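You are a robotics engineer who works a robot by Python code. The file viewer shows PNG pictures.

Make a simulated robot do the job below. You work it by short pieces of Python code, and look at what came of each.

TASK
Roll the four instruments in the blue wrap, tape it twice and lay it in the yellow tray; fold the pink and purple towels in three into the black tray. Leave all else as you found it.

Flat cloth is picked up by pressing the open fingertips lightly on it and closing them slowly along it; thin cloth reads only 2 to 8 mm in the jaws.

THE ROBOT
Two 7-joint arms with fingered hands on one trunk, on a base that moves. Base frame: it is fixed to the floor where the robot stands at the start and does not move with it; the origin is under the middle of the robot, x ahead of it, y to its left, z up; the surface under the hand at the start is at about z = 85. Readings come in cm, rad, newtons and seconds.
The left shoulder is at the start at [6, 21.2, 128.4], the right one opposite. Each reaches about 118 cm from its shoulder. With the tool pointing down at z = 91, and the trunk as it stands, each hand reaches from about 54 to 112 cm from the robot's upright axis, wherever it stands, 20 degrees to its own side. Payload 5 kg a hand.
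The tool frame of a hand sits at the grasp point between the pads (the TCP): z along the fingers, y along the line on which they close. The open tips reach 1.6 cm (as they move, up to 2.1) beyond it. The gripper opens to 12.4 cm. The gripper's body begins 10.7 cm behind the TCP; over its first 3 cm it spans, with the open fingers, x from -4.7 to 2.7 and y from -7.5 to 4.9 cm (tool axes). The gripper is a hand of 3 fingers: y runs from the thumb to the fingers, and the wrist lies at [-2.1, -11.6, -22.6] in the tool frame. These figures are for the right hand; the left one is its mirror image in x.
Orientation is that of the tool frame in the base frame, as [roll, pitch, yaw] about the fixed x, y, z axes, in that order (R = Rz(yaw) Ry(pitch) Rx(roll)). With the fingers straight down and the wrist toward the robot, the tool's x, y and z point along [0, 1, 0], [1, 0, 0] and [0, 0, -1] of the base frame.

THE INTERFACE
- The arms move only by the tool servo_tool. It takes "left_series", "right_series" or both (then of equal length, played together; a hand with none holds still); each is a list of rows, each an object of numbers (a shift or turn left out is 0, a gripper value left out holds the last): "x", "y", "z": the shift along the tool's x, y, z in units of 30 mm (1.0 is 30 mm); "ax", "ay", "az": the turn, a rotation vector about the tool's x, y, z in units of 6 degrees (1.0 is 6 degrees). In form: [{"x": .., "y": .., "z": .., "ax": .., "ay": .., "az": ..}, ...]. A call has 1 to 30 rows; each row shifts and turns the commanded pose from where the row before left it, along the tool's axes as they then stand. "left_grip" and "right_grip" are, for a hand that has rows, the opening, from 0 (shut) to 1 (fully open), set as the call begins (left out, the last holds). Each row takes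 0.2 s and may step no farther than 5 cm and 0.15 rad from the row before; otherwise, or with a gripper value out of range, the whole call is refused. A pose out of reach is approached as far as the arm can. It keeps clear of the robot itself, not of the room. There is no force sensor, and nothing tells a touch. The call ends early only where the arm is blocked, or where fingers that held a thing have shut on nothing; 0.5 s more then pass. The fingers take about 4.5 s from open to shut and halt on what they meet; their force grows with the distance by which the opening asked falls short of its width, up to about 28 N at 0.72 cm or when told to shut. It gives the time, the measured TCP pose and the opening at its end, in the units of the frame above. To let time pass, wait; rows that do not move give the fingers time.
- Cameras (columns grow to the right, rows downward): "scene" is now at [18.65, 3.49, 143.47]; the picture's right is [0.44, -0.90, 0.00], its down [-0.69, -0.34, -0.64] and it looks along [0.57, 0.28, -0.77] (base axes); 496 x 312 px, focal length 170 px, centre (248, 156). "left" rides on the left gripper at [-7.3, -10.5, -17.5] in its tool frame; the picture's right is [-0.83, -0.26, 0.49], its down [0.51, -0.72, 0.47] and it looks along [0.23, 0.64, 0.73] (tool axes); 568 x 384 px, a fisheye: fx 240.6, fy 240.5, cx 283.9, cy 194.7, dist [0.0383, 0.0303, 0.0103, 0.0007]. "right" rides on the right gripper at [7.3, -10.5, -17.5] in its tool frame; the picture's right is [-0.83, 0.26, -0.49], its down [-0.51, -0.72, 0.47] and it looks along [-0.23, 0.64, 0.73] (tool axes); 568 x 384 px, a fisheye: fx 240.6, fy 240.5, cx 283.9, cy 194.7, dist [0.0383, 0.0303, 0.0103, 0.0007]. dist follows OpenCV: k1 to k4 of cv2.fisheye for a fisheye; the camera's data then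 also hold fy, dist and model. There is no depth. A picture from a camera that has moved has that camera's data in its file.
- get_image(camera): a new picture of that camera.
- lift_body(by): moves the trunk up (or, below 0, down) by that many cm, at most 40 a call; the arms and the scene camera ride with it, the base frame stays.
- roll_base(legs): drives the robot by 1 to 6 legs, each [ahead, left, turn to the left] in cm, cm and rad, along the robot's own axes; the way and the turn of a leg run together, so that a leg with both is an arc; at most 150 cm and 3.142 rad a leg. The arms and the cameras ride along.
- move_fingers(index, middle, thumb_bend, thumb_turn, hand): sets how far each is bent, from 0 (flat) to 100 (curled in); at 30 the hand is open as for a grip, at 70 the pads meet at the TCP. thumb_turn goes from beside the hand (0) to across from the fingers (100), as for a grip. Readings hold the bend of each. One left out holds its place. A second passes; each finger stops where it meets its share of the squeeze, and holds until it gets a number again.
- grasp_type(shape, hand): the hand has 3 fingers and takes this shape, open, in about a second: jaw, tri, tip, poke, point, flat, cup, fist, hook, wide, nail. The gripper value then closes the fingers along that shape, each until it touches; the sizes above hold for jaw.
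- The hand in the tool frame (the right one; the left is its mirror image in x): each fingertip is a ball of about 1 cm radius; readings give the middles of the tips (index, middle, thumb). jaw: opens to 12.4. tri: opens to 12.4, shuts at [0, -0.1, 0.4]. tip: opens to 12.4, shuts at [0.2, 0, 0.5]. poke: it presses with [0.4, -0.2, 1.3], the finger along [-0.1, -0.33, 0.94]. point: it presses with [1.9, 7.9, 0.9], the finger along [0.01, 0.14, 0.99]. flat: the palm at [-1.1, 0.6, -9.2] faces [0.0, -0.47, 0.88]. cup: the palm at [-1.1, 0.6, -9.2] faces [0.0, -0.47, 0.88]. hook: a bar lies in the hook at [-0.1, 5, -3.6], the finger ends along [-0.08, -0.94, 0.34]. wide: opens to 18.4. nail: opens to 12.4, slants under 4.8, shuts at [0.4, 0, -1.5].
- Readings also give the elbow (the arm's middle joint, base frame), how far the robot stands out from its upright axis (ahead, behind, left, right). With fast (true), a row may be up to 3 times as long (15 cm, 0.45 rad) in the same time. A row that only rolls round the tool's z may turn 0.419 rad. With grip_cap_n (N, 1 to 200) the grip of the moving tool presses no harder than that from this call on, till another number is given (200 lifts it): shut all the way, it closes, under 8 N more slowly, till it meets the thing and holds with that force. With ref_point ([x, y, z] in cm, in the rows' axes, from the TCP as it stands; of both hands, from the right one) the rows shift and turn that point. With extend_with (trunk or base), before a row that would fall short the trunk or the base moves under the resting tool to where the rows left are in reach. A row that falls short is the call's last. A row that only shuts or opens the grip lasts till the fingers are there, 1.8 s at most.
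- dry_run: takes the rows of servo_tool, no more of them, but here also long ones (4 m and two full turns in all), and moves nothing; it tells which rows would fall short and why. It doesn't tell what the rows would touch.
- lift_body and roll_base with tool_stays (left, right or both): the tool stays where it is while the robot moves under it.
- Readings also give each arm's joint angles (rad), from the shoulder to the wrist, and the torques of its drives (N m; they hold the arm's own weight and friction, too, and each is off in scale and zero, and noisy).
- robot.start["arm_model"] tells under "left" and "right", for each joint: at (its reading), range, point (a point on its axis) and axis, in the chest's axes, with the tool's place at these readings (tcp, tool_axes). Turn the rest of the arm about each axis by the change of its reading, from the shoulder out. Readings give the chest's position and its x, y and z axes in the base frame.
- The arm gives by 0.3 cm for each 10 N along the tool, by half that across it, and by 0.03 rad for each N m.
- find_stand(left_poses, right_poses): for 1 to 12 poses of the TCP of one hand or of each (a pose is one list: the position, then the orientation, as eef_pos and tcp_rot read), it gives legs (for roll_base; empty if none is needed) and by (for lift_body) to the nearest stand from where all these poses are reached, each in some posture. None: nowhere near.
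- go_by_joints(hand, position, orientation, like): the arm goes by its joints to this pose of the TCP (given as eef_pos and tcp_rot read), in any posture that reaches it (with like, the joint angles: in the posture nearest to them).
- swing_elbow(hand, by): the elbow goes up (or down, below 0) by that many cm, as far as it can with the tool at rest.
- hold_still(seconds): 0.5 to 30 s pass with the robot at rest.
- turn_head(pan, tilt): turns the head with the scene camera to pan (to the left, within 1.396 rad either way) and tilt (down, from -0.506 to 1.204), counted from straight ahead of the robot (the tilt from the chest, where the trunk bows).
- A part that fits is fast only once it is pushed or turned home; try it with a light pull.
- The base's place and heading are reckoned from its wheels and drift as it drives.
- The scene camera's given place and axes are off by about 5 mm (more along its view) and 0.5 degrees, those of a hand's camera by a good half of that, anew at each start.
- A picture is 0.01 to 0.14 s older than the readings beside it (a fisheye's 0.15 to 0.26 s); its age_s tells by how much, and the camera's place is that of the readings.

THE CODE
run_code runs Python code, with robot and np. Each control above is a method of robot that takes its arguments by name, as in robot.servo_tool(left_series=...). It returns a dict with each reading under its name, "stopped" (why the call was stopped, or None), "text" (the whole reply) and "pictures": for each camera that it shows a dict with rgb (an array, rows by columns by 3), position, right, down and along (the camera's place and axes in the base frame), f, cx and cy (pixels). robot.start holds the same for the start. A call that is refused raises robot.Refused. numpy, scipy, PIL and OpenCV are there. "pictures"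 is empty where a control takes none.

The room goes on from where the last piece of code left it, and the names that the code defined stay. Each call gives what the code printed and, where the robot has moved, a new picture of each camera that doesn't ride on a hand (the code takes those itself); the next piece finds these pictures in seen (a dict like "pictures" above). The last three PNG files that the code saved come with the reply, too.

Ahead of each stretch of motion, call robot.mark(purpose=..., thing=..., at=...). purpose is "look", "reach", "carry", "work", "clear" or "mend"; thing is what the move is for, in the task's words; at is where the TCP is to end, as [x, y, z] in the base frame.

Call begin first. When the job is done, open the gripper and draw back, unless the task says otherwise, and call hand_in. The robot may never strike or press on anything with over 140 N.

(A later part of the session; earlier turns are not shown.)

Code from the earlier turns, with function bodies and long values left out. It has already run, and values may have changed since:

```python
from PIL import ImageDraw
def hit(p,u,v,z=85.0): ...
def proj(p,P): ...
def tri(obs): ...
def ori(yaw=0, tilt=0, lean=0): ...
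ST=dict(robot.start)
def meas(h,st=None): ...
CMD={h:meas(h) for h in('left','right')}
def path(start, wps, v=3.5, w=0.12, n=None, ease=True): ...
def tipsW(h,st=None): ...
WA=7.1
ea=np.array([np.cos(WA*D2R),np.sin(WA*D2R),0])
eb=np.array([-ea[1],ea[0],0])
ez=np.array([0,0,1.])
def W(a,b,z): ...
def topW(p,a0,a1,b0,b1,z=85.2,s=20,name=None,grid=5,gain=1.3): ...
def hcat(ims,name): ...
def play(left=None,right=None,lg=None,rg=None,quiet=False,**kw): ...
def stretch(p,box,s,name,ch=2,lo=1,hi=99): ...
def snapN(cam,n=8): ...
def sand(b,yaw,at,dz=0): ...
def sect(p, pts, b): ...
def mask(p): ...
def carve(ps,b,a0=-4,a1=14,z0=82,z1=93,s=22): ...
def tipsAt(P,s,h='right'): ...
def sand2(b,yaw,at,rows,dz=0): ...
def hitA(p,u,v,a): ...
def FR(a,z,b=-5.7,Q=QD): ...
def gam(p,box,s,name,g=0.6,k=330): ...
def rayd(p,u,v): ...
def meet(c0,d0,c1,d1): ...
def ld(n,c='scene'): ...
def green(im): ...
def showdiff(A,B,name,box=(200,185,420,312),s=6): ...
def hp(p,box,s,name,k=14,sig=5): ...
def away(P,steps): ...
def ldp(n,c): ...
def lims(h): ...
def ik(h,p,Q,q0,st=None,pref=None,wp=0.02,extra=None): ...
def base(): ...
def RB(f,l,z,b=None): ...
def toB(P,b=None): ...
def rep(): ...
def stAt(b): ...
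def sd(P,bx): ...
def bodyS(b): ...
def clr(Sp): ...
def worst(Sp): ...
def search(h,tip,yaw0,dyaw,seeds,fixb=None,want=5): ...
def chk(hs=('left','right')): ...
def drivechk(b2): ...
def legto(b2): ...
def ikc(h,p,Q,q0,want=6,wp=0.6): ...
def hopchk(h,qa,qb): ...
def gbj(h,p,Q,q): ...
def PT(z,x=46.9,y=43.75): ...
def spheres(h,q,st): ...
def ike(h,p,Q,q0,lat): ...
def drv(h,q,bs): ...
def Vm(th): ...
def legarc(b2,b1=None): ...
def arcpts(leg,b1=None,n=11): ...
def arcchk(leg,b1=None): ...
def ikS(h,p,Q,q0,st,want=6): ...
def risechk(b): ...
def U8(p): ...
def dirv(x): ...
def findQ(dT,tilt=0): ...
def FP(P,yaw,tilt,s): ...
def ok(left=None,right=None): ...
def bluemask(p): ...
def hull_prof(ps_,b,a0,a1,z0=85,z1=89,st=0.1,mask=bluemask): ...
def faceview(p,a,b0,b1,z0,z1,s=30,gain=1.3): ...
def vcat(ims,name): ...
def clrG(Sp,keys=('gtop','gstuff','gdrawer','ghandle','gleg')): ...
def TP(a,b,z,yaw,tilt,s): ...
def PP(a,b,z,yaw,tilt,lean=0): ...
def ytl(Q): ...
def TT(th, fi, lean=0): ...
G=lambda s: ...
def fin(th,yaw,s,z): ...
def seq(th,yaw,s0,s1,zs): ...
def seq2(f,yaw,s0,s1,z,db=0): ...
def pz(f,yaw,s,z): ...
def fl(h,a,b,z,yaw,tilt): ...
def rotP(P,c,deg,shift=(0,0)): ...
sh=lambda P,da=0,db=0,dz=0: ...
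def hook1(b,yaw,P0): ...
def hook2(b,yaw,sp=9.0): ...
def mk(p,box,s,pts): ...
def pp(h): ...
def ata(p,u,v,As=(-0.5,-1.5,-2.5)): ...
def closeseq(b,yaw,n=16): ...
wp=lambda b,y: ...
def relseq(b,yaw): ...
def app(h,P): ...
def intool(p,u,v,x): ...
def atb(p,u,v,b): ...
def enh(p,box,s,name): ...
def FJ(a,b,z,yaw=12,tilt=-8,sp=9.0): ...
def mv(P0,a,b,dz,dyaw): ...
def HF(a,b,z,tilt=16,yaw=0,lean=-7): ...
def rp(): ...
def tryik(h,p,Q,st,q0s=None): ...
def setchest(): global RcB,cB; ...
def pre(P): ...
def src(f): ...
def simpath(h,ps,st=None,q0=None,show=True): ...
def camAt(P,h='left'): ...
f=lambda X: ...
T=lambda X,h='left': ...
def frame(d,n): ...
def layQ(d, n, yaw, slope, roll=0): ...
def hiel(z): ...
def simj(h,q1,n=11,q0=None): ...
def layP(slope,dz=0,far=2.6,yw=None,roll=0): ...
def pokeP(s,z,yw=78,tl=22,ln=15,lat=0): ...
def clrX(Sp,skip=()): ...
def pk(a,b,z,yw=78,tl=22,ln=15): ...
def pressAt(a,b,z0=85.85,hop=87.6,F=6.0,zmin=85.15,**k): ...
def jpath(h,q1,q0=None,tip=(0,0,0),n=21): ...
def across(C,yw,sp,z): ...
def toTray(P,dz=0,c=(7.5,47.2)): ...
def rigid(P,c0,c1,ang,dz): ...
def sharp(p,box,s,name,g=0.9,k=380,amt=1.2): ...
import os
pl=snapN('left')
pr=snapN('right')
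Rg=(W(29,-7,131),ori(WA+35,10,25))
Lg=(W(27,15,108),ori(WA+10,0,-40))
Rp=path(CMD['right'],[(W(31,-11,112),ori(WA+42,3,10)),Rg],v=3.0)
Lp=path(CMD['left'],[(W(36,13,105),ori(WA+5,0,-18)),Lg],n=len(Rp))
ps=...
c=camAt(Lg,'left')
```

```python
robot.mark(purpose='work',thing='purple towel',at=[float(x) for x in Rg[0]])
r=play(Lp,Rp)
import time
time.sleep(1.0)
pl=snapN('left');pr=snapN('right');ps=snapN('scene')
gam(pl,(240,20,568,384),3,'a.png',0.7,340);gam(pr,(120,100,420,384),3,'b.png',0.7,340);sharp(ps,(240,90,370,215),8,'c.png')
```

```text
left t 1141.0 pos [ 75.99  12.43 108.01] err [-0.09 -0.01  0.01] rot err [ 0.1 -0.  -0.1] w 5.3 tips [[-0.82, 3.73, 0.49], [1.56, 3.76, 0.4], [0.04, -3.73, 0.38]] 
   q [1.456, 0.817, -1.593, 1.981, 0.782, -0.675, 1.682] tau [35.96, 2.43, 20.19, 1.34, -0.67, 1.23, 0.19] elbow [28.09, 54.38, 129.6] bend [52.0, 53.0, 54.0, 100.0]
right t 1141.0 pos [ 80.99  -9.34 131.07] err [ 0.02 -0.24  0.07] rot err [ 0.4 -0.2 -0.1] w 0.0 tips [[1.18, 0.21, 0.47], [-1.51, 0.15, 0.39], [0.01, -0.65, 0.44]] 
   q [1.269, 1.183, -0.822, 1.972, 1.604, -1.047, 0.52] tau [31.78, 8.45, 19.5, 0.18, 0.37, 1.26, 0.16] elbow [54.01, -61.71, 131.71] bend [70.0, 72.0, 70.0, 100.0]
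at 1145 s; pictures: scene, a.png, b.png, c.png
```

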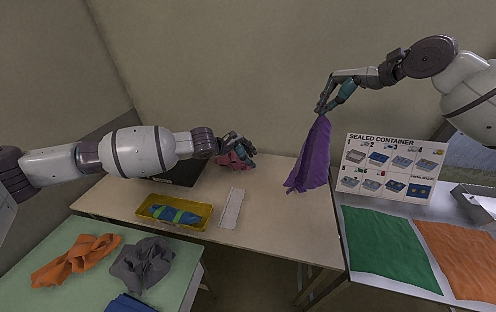

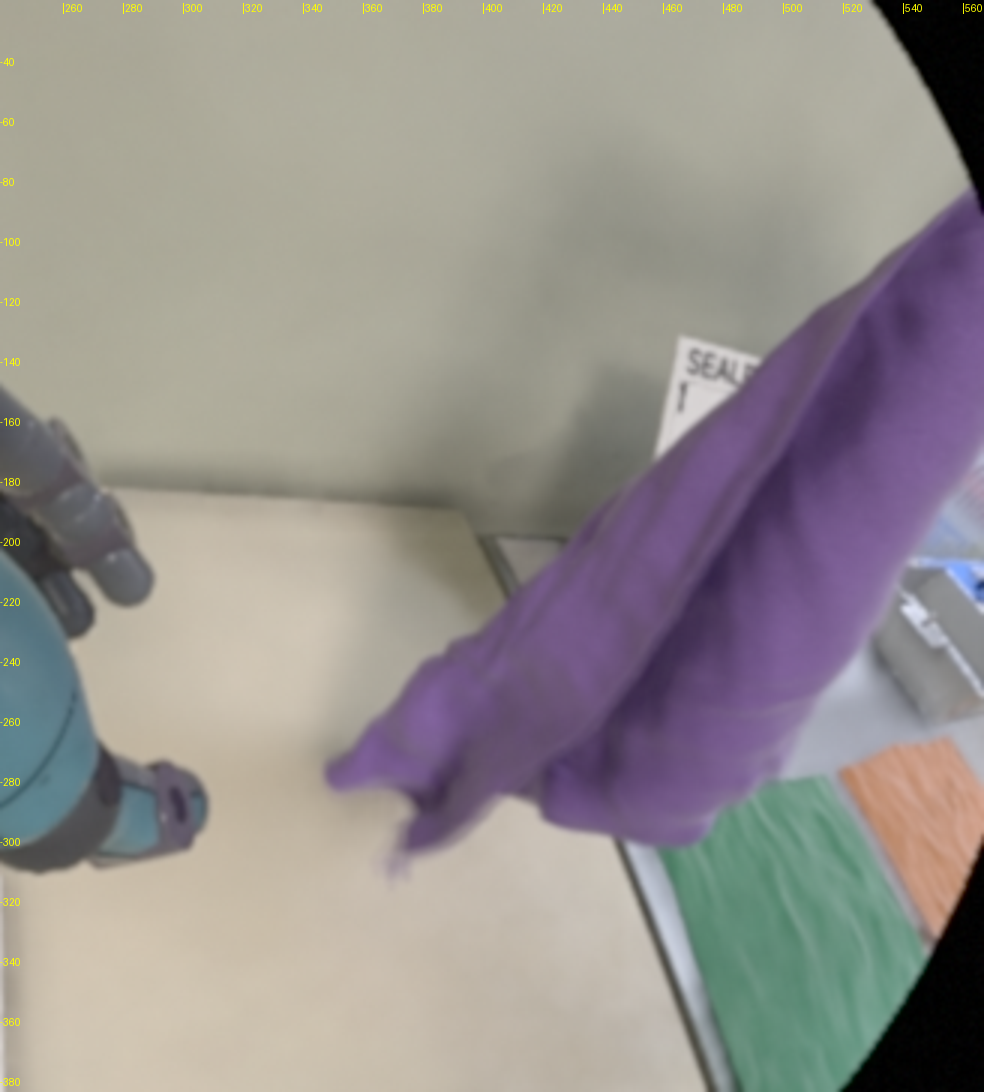

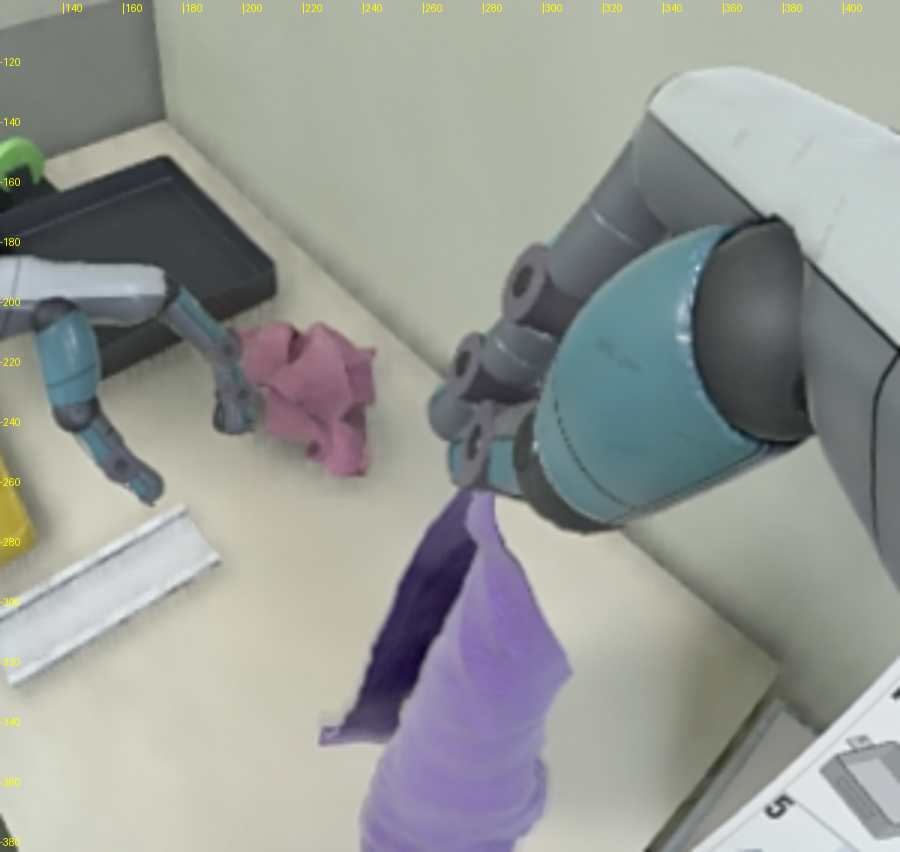

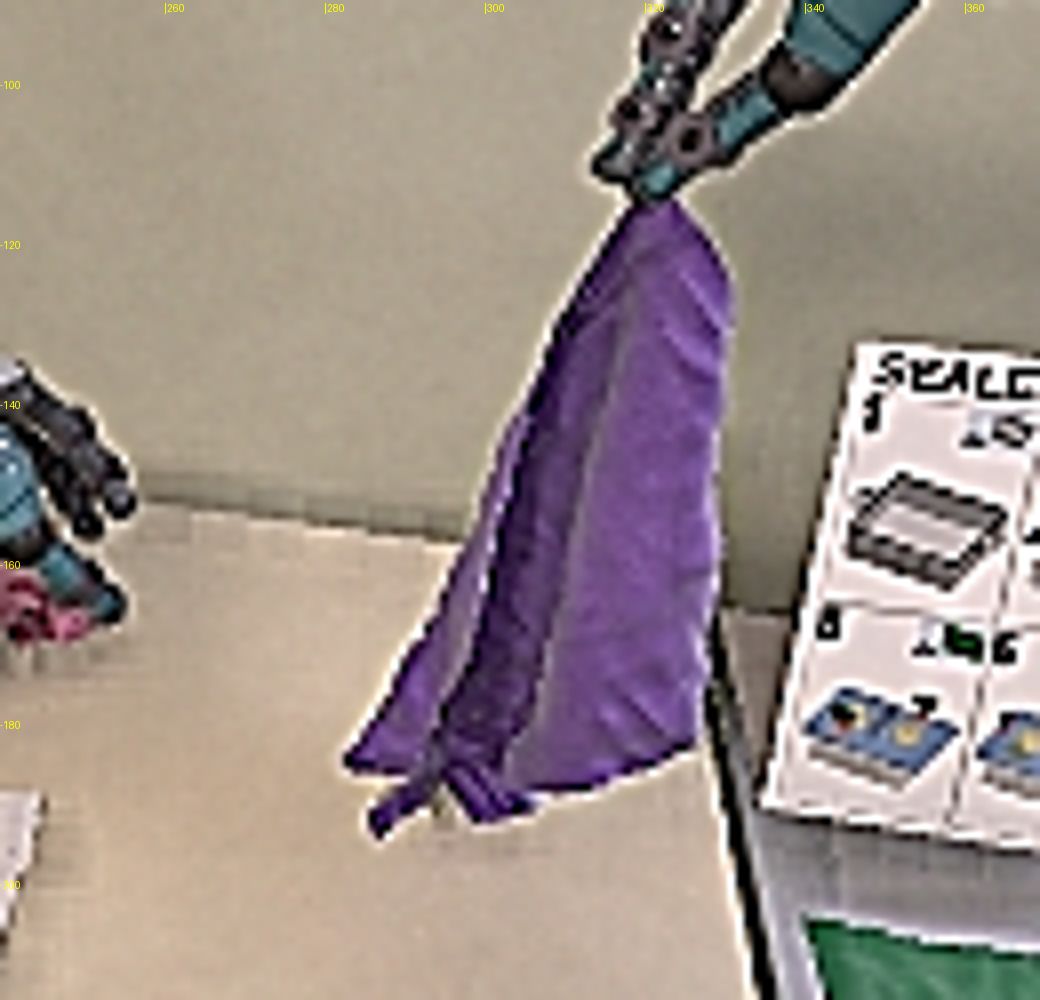

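```python
time.sleep(2)
pl=snapN('left',5);pr=snapN('right',5);ps=snapN('scene',8)
sharp(pl,(320,60,568,340),4,'a.png',0.7,370);sharp(pr,(190,230,350,384),6,'b.png',0.7,340);sharp(ps,(260,95,350,210),9,'c.png',0.7,380)
```

```text
at 1145 s; pictures: a.png, b.png, c.png
```

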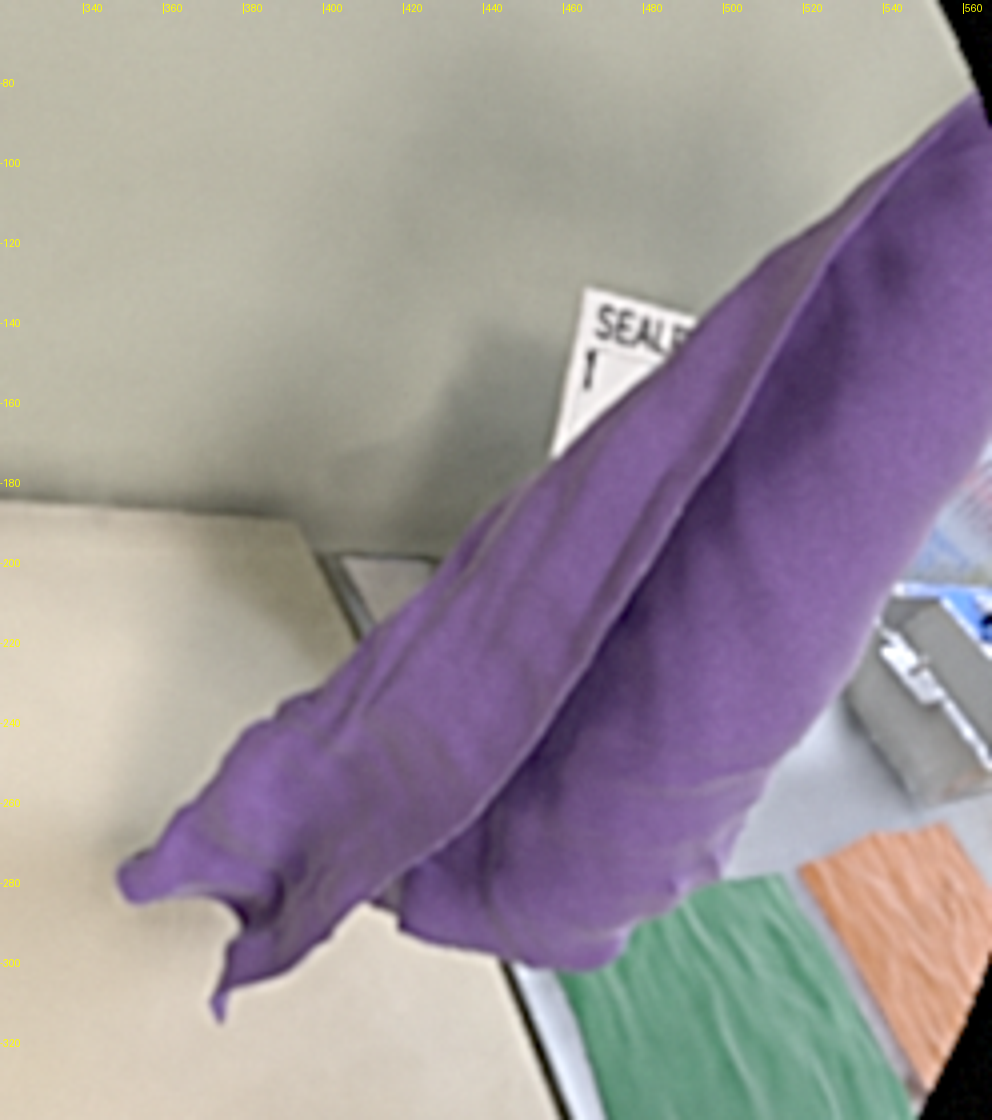

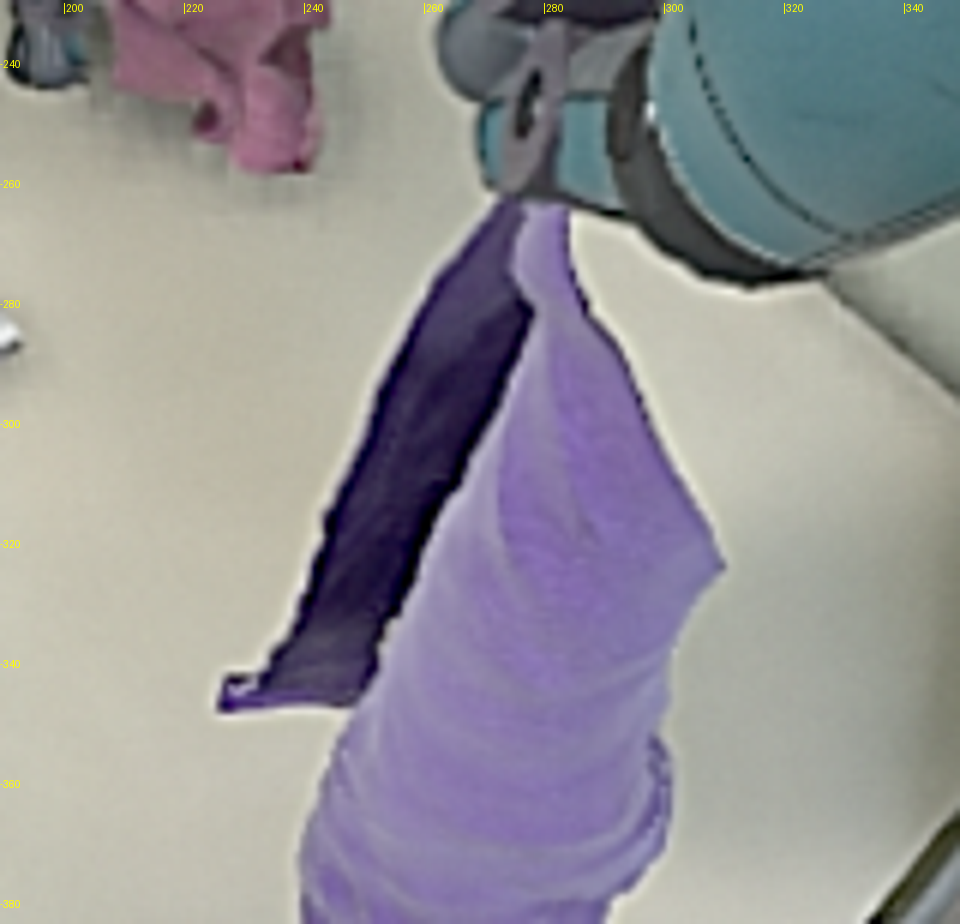

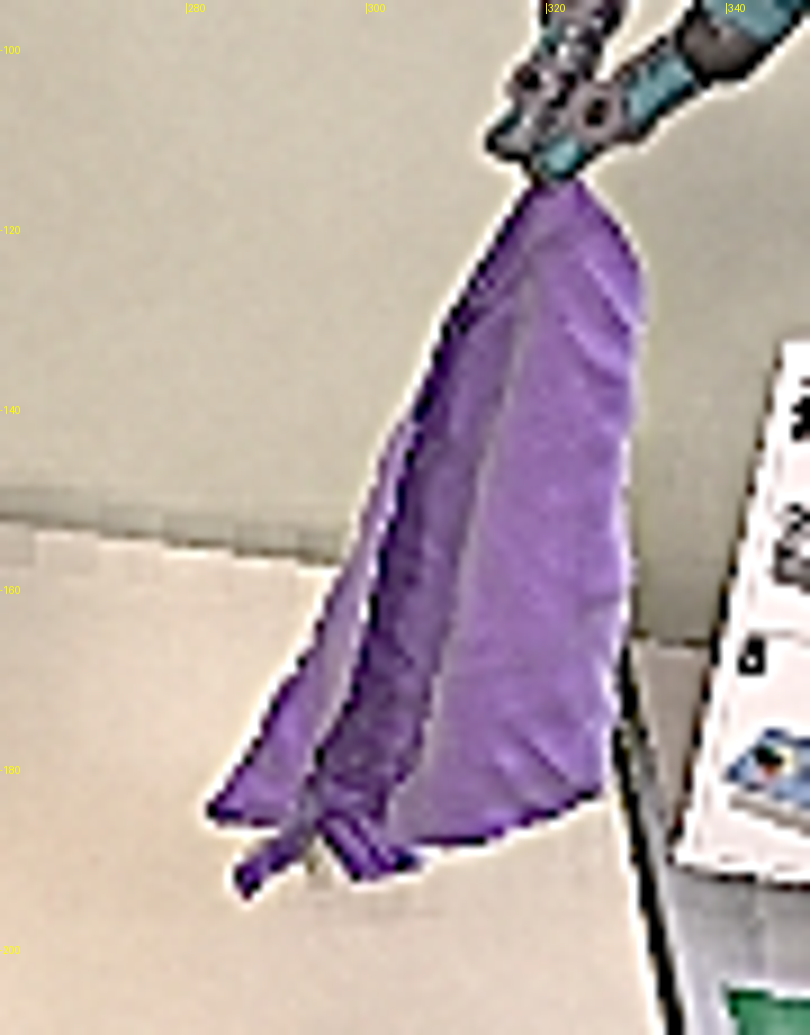

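```python
def tf(obs):
    X,res=tri(obs);print(f(X),res,'dist from right tcp',round(np.linalg.norm(X-meas('right')[0]),1));return X
tf([(pl,349,280),(ps,282.5,184.5),(pr,226,347)])
tf([(pl,374,314),(ps,286.5,193.5)])
tf([(pr,310,324),(ps,330.5,124)])
tf([(pl,468,301),(ps,304,190)])
tf([(pl,468,301),(ps,325,182)])
tf([(pl,419,291),(ps,299,191.5)])
tf([(pl,499,276),(ps,326,182)])
# epipolar lines
def epi(pa,u,v,pb,zs):
    return [(z,f(hit(pa,u,v,z)).tolist(),proj(pb,hit(pa,u,v,z)).round().tolist()) for z in zs]
for e in epi(pr,310,324,ps,[128,125,120,110,100,90]):print(e)
for e in epi(ps,326,182,pl,[115,110,105,100,95,90]):print(e)
print(f(ps['position']),f(pl['position']),f(pr['position']))
```

```text
[26.49  0.41 93.82] [3.04 1.4  4.23] dist from right tcp 38.1
[23.37 -1.   93.37] [0.33 0.33] dist from right tcp 38.6
[ 27.33 -11.86 127.09] [1.51 1.51] dist from right tcp 6.3
[ 19.16  -7.   104.07] [0.88 0.88] dist from right tcp 28.7
[ 21.82 -13.13 102.94] [2.73 2.73] dist from right tcp 29.6
[23.89 -6.51 96.96] [0.79 0.79] dist from right tcp 34.5
[ 21.67 -14.16 106.11] [0.3 0.3] dist from right tcp 26.9
(128, [26.23, -13.31, 128.0], [341.0, 126.0])
(125, [27.48, -13.08, 125.0], [336.0, 132.0])
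(120, [29.57, -12.69, 120.0], [330.0, 141.0])
(110, [33.75, -11.91, 110.0], [319.0, 154.0])
(100, [37.93, -11.13, 100.0], [311.0, 165.0])
(90, [42.11, -10.36, 90.0], [304.0, 173.0])
(115, [13.34, -10.75, 115.0], [595.0, 312.0])
(110, [18.25, -12.78, 110.0], [532.0, 285.0])
(105, [23.16, -14.81, 105.0], [491.0, 268.0])
(100, [28.07, -16.84, 100.0], [463.0, 256.0])
(95, [32.98, -18.86, 95.0], [441.0, 247.0])
(90, [37.89, -20.89, 90.0], [425.0, 240.0])
[-26.49   5.7  155.55] [ 15.61  18.7  126.04] [ 17.84 -14.87 148.06]
at 1145 s; pictures: none, as the robot has not moved
```

```python
def marks(p,pts,box,s,name=None,g=0.7,k=380,amt=1.2,col=(255,0,0)):
    I=sharp(p,box,s,'_t.png',g,k,amt);os.remove('_t.png');D=ImageDraw.Draw(I)
    for i,X in enumerate(pts):
        u,v=proj(p,X);x,y=(u-box[0]+.5)*s,(v-box[1]+.5)*s
        D.ellipse([x-4,y-4,x+4,y+4],outline=col,width=2);D.text((x+6,y-4),str(i),fill=col)
    if name:I.save(name)
    return I
ps=snapN('scene',16)
A=marks(ps,tipsW('right'),(300,90,345,135),12);B=marks(ps,tipsW('left'),(225,135,270,180),12);hcat([A,B],'a.png')
pl=snapN('left',12);pr=snapN('right',12)
sharp(pl,(400,220,540,320),9,'b.png',0.9,520,2.0);sharp(pr,(260,290,330,384),11,'c.png',1.2,340,2.0)
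tf([(pl,349,280),(ps,282.5,184.5)]);tf([(pl,374,314),(pr,226,347)]);tf([(pl,349,280),(pr,226,347)])
for e in epi(pr,298,352,pl,[112,108,106,104,102,100]):print(e)
```

```text
[30.07  0.83 91.45] [0.23 0.23] dist from right tcp 40.4
[23.37 -1.65 91.76] [0.16 0.16] dist from right tcp 40.1
[ 2.65e+01 -8.00e-02  9.13e+01] [3.52 3.52] dist from right tcp 40.5
(112, [28.39, -13.75, 112.0], [502.0, 207.0])
(108, [29.57, -13.63, 108.0], [478.0, 219.0])
(106, [30.15, -13.57, 106.0], [467.0, 224.0])
(104, [30.74, -13.5, 104.0], [457.0, 229.0])
(102, [31.32, -13.44, 102.0], [448.0, 234.0])
(100, [31.91, -13.38, 100.0], [439.0, 238.0])
at 1145 s; pictures: a.png, b.png, c.png
```

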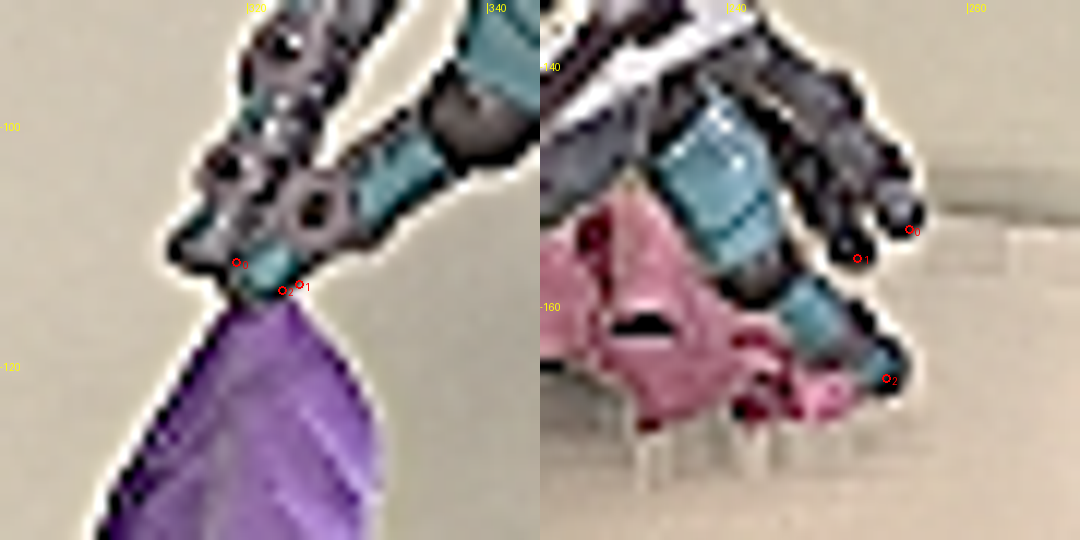

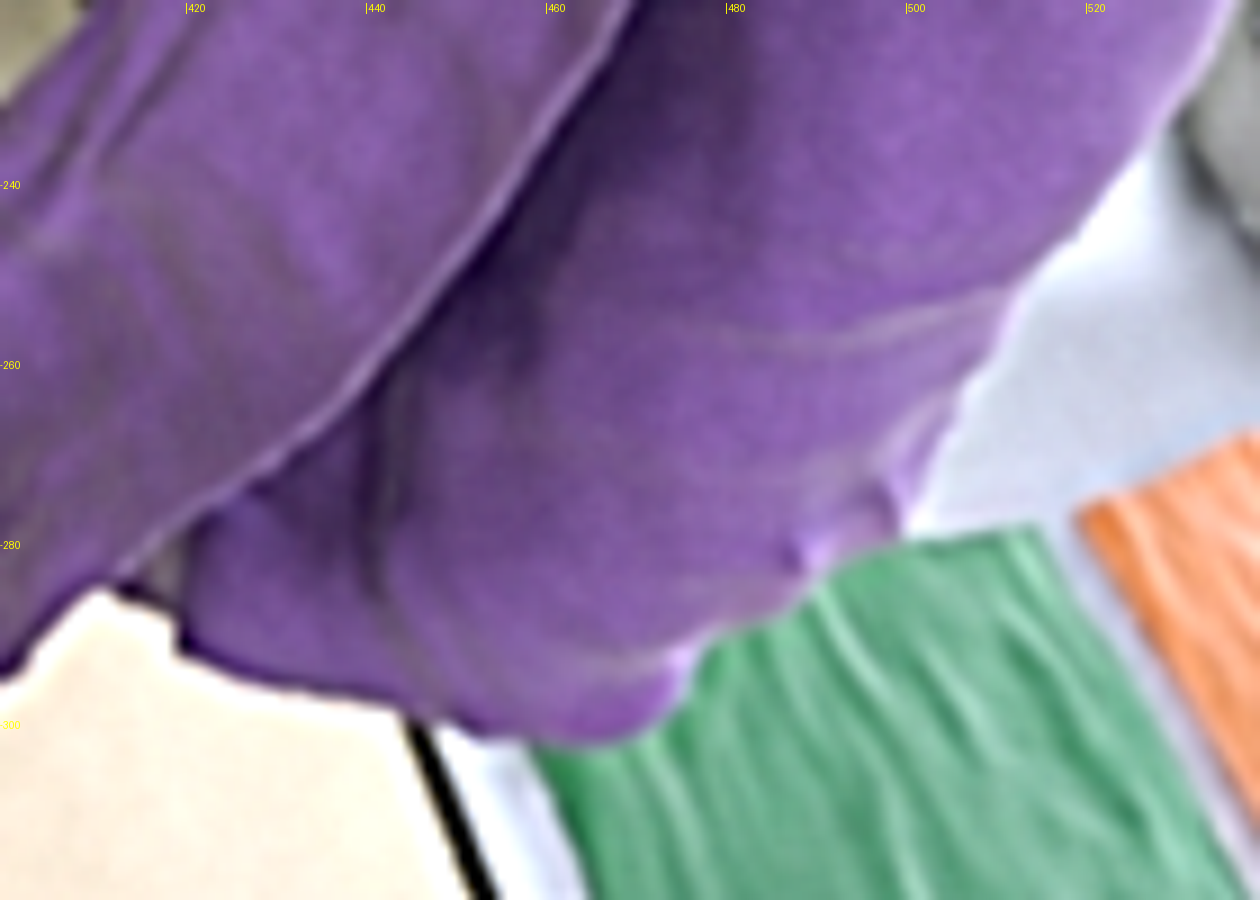

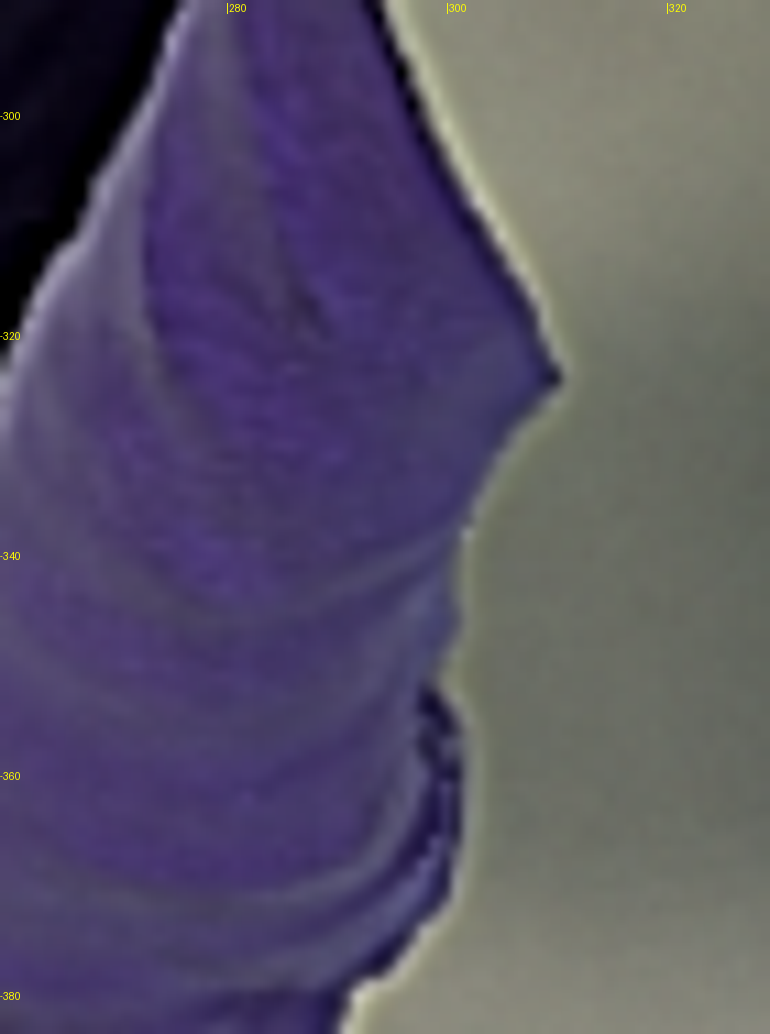

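```python
sharp(pl,(335,235,445,325),11,'a.png',0.8,450,2.0);sharp(pr,(210,290,270,360),14,'b.png',0.55,400,1.5);sharp(ps,(275,160,320,200),22,'c.png',0.7,400,1.0)
for uv in [(226,347.5),(226.5,342),(233,341),(238,335),(242,320),(247,305),(253,291),(262,276),(238,346.5),(249,347)]:
    print(uv,[(z,proj(pl,hit(pr,*uv,z)).round().tolist()) for z in (90,92,94,96,100,105,110,116,122)])
```

```text
(226, 347.5) [(90, [368.0, 319.0]), (92, [376.0, 316.0]), (94, [385.0, 313.0]), (96, [395.0, 309.0]), (100, [417.0, 300.0]), (105, [449.0, 287.0]), (110, [487.0, 268.0]), (116, [541.0, 239.0]), (122, [606.0, 200.0])]
(226.5, 342) [(90, [361.0, 314.0]), (92, [370.0, 311.0]), (94, [379.0, 308.0]), (96, [389.0, 305.0]), (100, [411.0, 296.0]), (105, [443.0, 282.0]), (110, [481.0, 264.0]), (116, [535.0, 235.0]), (122, [601.0, 196.0])]
(233, 341) [(90, [364.0, 306.0]), (92, [372.0, 303.0]), (94, [381.0, 300.0]), (96, [390.0, 297.0]), (100, [411.0, 288.0]), (105, [443.0, 275.0]), (110, [480.0, 257.0]), (116, [533.0, 229.0]), (122, [596.0, 191.0])]
(238, 335) [(90, [359.0, 296.0]), (92, [367.0, 293.0]), (94, [376.0, 290.0]), (96, [385.0, 287.0]), (100, [406.0, 278.0]), (105, [437.0, 265.0]), (110, [473.0, 248.0]), (116, [525.0, 220.0]), (122, [589.0, 184.0])]
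(242, 320) [(90, [343.0, 281.0]), (92, [350.0, 278.0]), (94, [359.0, 275.0]), (96, [368.0, 271.0]), (100, [389.0, 263.0]), (105, [419.0, 250.0]), (110, [456.0, 233.0]), (116, [509.0, 207.0]), (122, [572.0, 171.0])]
(247, 305) [(90, [326.0, 263.0]), (92, [334.0, 260.0]), (94, [342.0, 257.0]), (96, [351.0, 254.0]), (100, [371.0, 246.0]), (105, [401.0, 233.0]), (110, [438.0, 217.0]), (116, [490.0, 191.0]), (122, [555.0, 158.0])]
(253, 291) [(90, [312.0, 245.0]), (92, [319.0, 243.0]), (94, [327.0, 239.0]), (96, [335.0, 236.0]), (100, [355.0, 228.0]), (105, [384.0, 216.0]), (110, [420.0, 201.0]), (116, [472.0, 176.0]), (122, [537.0, 144.0])]
(262, 276) [(90, [298.0, 224.0]), (92, [305.0, 221.0]), (94, [312.0, 218.0]), (96, [320.0, 215.0]), (100, [339.0, 207.0]), (105, [367.0, 196.0]), (110, [401.0, 181.0]), (116, [452.0, 158.0]), (122, [515.0, 129.0])]
(238, 346.5) [(90, [373.0, 305.0]), (92, [381.0, 302.0]), (94, [389.0, 299.0]), (96, [399.0, 295.0]), (100, [419.0, 286.0]), (105, [450.0, 273.0]), (110, [485.0, 256.0]), (116, [537.0, 228.0]), (122, [599.0, 191.0])]
(249, 347) [(90, [378.0, 294.0]), (92, [386.0, 291.0]), (94, [394.0, 287.0]), (96, [403.0, 284.0]), (100, [423.0, 276.0]), (105, [452.0, 263.0]), (110, [486.0, 246.0]), (116, [535.0, 220.0]), (122, [594.0, 185.0])]
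at 1145 s; pictures: a.png, b.png, c.png
```

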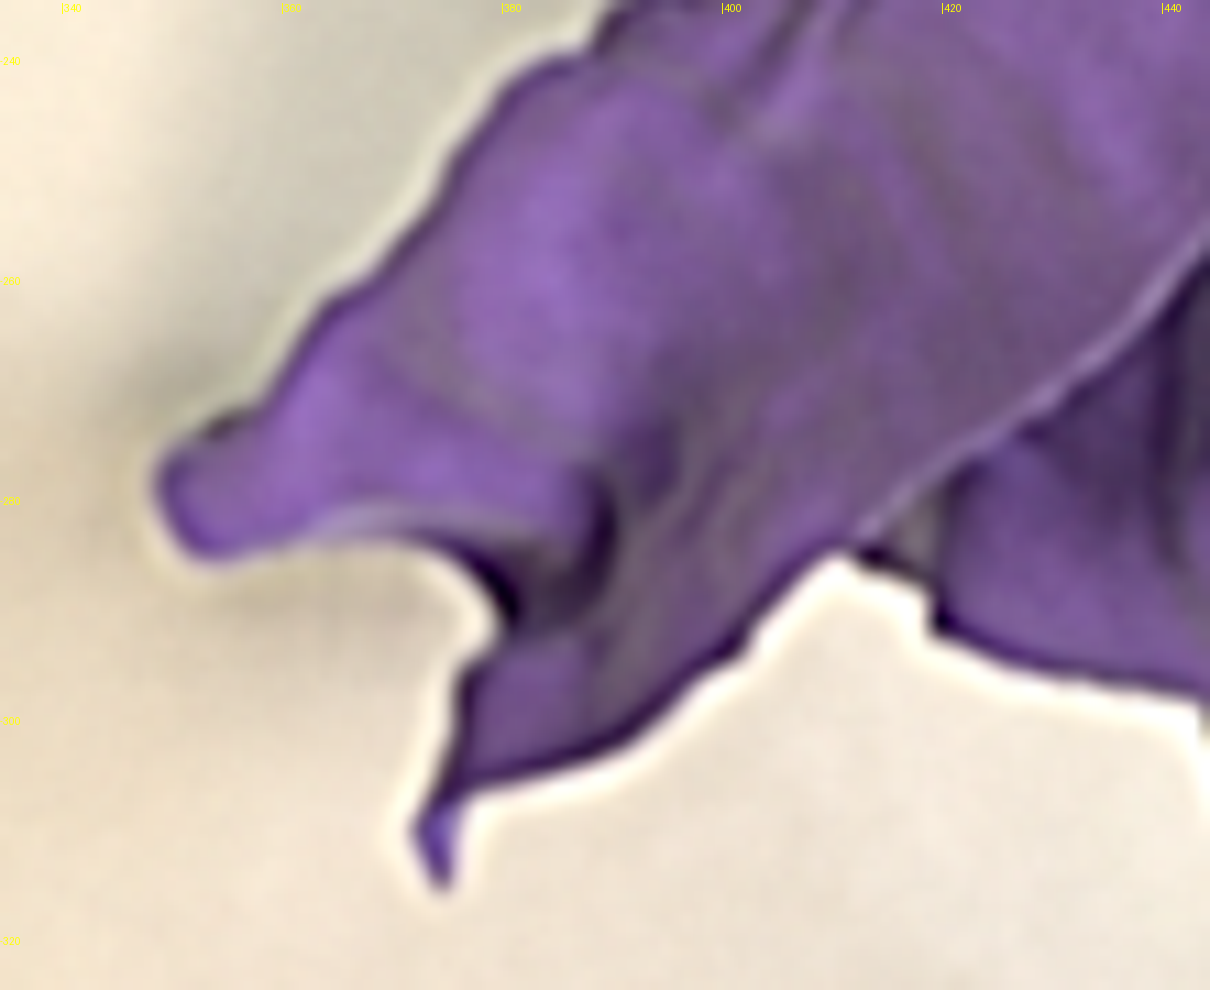

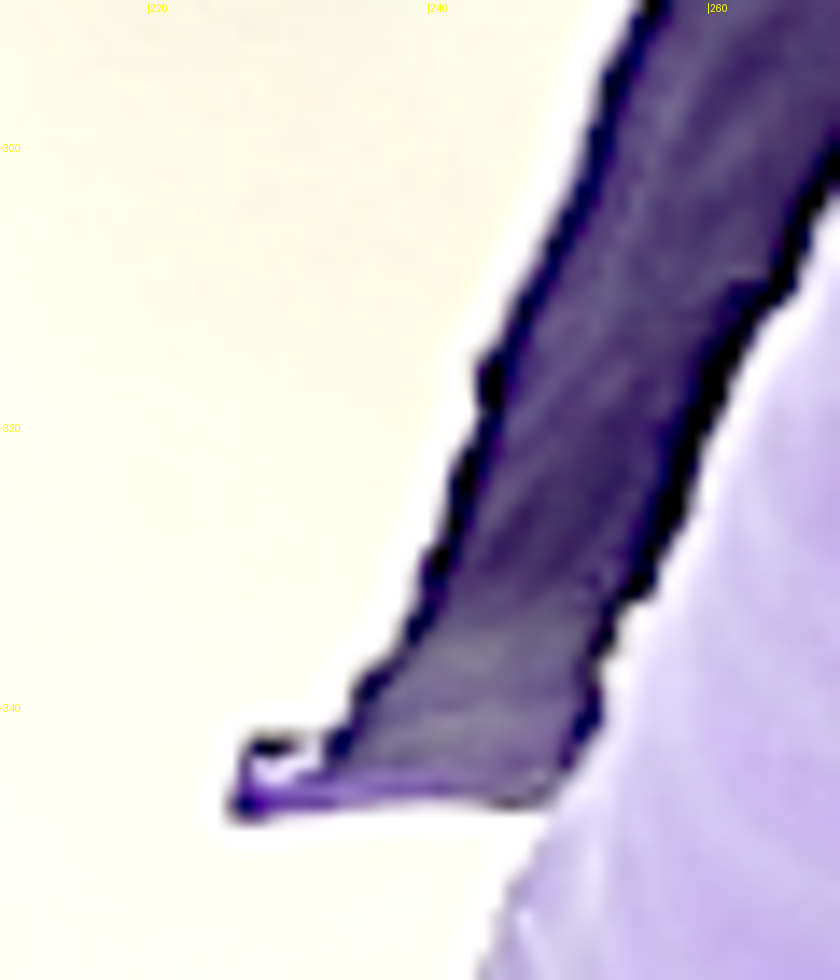

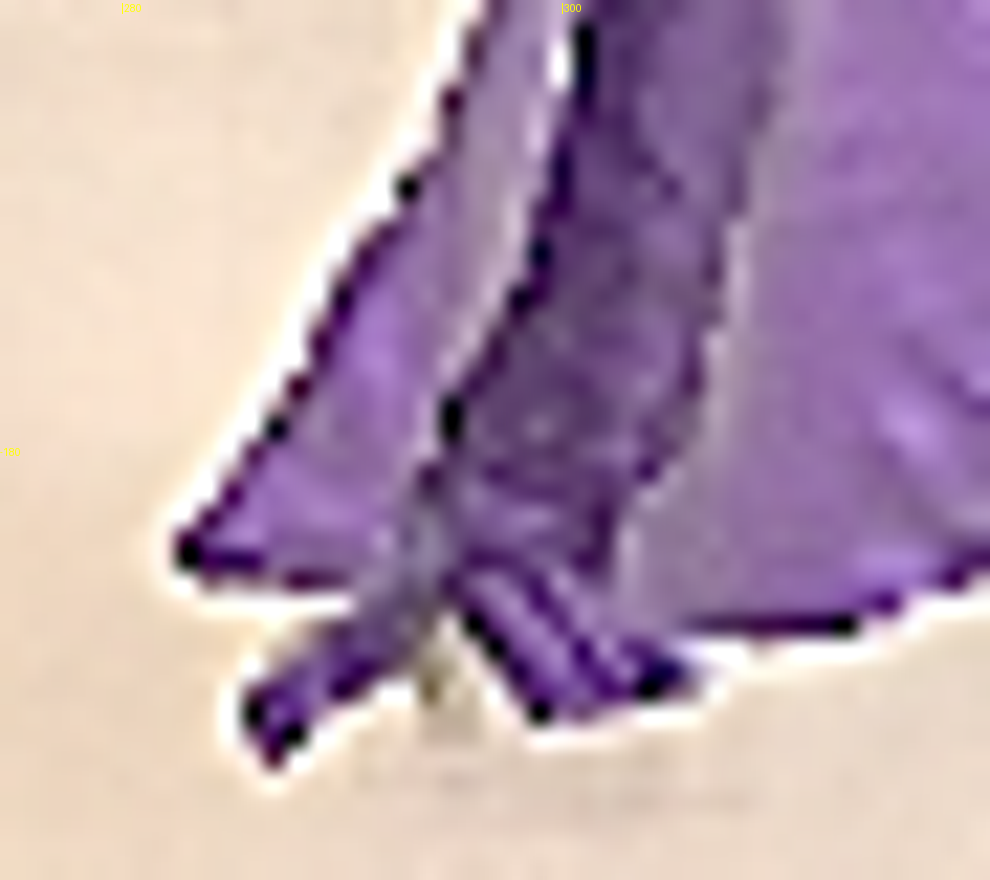

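```python
H=[tf([(pr,226,347.5),(pl,374.5,315)]),tf([(pr,226.5,342),(pl,372,309.5)]),tf([(pr,233,341),(pl,378,305)]),tf([(pr,234.5,338),(pl,391,302)]),tf([(pr,239,334),(pl,411,282)]),tf([(pr,242,320),(pl,466,222)]),tf([(pr,249,347),(pl,380,291)]),tf([(pr,238,346.5),(pl,376,302)])]
Qc=ori(WA+22,0,-52)
print('z',(Qc[:,2]@np.c_[ea,eb,ez]).round(2),'y',(Qc[:,1]@np.c_[ea,eb,ez]).round(2))
Pc=(W(25.0,-3.9,93.9),Qc)
Pp=(Pc[0]-Qc[:,2]*7,Qc)
for X in H: print((Qc.T@(X-Pc[0])).round(1))
Lp=path(CMD['left'],[Pp],v=3.0)
q,o=simpath('left',Lp+path(Pp,[Pc]));Sp,t,Rt=spheres('left',q,ST);print(clrX(Sp),ok(Lp+path(Pp,[Pc])))
```

```text
[23.25 -1.74 91.68] [0.11 0.11] dist from right tcp 40.2
[24.   -1.03 92.56] [0.09 0.09] dist from right tcp 39.3
[24.82 -1.95 93.09] [0.28 0.28] dist from right tcp 38.6
[24.63 -2.41 96.  ] [0.74 0.74] dist from right tcp 35.7
[ 25.39  -3.4  100.5 ] [0.49 0.49] dist from right tcp 31.0
[ 26.07  -4.48 111.63] [0.3 0.3] dist from right tcp 19.9
[27.43 -4.69 90.65] [0.16 0.16] dist from right tcp 40.5
[25.54 -3.08 90.98] [0.12 0.12] dist from right tcp 40.5
z [ 0.3  -0.73 -0.62] y [0.93 0.37 0.  ]
[ 3.4 -0.8 -0.7]
[ 2.9  0.2 -1.6]
[ 1.8  0.6 -1. ]
[-0.7  0.2 -2.5]
[-5.   0.6 -4.3]
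[-14.5   0.8 -10.2]
[1.5 2.  3.3]
[2.6 0.8 1.4]
left max e 0.0 max a 0.0 min clr (13.8, 'gstuff', 6) end q [ 0.96  0.46 -1.44  1.88  0.02 -0.87  2.22] elbow [32.0, 41.0, 109.0]
(7.9, 'table', 12) True
at 1145 s; pictures: scene
```

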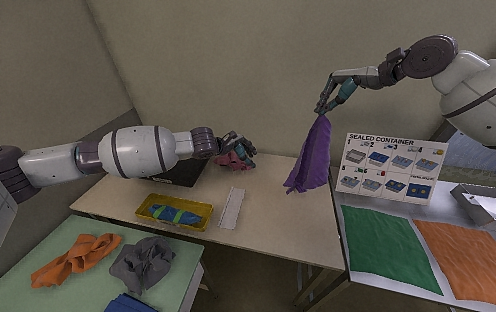

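```python
Qc=ori(WA+36,0,-52)
Pc=(W(25.8,-3.3,93.7),Qc)
Pp=(Pc[0]-Qc[:,2]*6.5,Qc)
for X in H: print((Qc.T@(X-Pc[0])).round(1))
Lp=path(CMD['left'],[Pp],v=3.0)
q,o=simpath('left',Lp+path(Pp,[Pc]));Sp,t,Rt=spheres('left',q,ST);print(clrX(Sp))
robot.mark(purpose='reach',thing='purple towel',at=[float(x) for x in Pc[0]])
if ok(Lp+path(Pp,[Pc])):
    r=play(Lp,None,lg=G(6.0))
    pl=snapN('left',6);pr=snapN('right',6);ps=snapN('scene',6)
    tp=[Pc[0]+Qc@np.array(t) for t in ST['left_fingertips']]+[Pc[0]]
    marks(pl,tp,(200,130,400,330),5,'a.png',0.8,400);marks(pr,tp,(170,280,290,384),8,'b.png',0.6,380);marks(ps,tp,(250,150,330,210),12,'c.png')
```

```text
[ 3.3 -1.1 -0.9]
[ 2.7 -0.1 -1.6]
[ 1.5  0.  -0.9]
[-0.9 -0.4 -2.5]
[-5.3 -0.4 -4.3]
[-14.8  -0.5 -10.2]
[1.1 0.5 3.5]
[ 2.3 -0.1  1.4]
left max e 0.0 max a 0.0 min clr (13.5, 'gstuff', 6) end q [ 0.94  0.4  -1.46  1.89 -0.12 -1.13  2.41] elbow [33.0, 38.0, 107.0]
(7.7, 'table', 12)
left t 1147.3 pos [73.65 -2.11 97.65] err [-0.13  0.04 -0.05] rot err [ 0.1  0.2 -0. ] w 3.94 tips [[-0.87, 2.86, 0.45], [1.56, 2.86, 0.56], [0.03, -3.04, 0.25]] 
   q [0.977, 0.511, -1.457, 2.049, -0.073, -1.19, 2.396] tau [30.52, 0.0, 14.99, 9.32, -1.47, 0.5, 0.05] elbow [31.0, 42.59, 109.7] bend [57.0, 57.0, 57.0, 100.0]
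at 1148 s; pictures: scene, a.png, b.png, c.png
```

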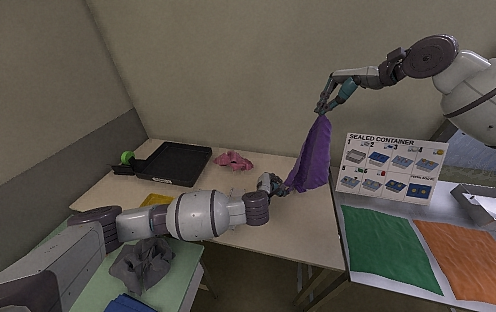

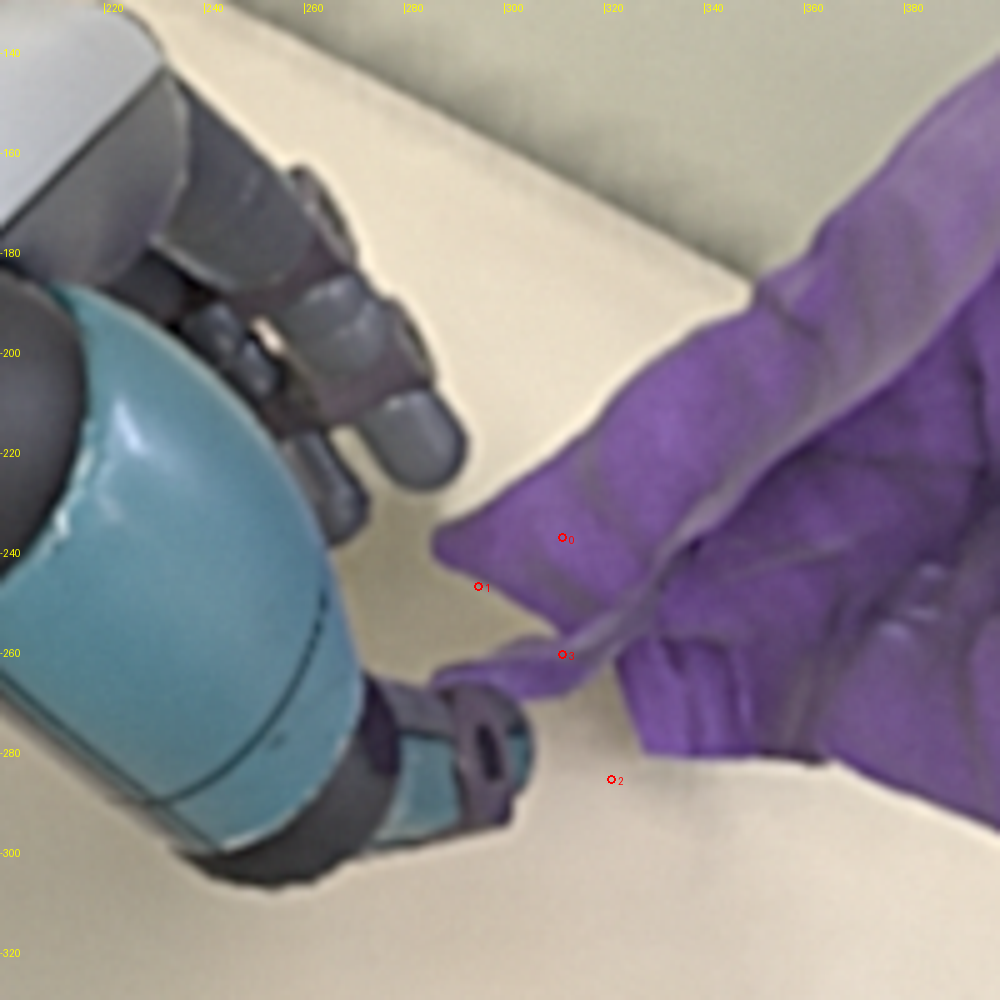

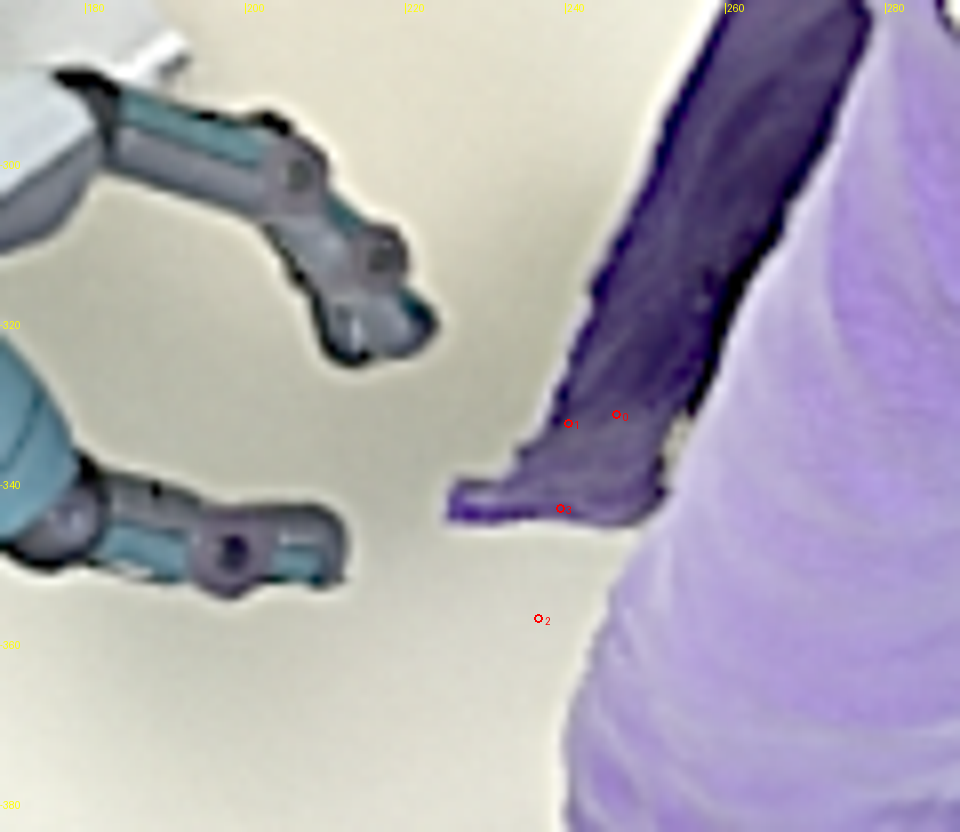

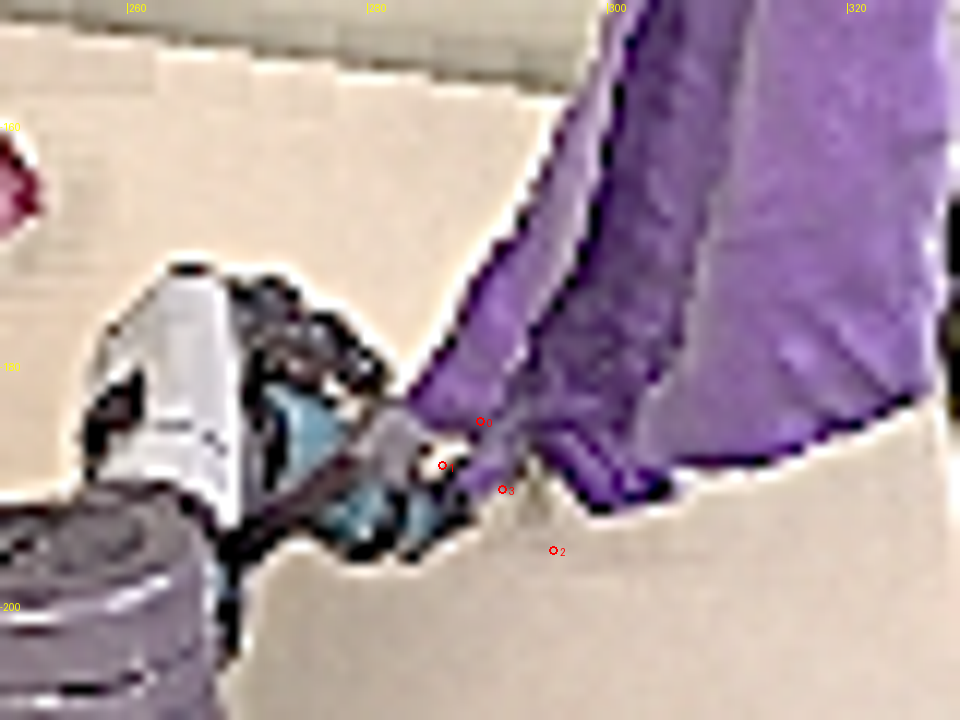

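```python
Pc2=(Pc[0]+Qc@np.array([0.2,0.0,0.2]),Qc)
Lp=path(CMD['left'],[Pc2],v=1.8)
if ok(Lp):
    r=play(Lp,None,quiet=True)
    p1=snapN('left',3)
    r=play([Pc2]*8,None,lg=0.0,grip_cap_n=24)
    pl=snapN('left',6);pr=snapN('right',6);ps=snapN('scene',6)
    A=sharp(p1,(220,170,380,320),4,'_t.png',0.8,400);B=sharp(pl,(220,170,380,320),4,'_t.png',0.8,400);hcat([A,B],'a.png');os.remove('_t.png')
    sharp(pr,(170,280,290,384),8,'b.png',0.6,380)
```

```text
left t 1153.3 pos [77.26 -5.87 93.33] err [-0.07  0.01 -0.09] rot err [ 0.2  0.2 -0.1] w 0.0 tips [[-1.01, 0.25, 0.49], [1.56, 0.22, 0.6], [0.27, -1.15, 0.37]] 
   q [0.955, 0.4, -1.475, 1.885, -0.124, -1.136, 2.416] tau [30.79, -2.63, 15.17, 9.34, -1.39, 0.22, 0.13] elbow [33.4, 38.18, 107.5] bend [71.0, 71.0, 70.0, 100.0]
at 1155 s; pictures: scene, a.png, b.png
```

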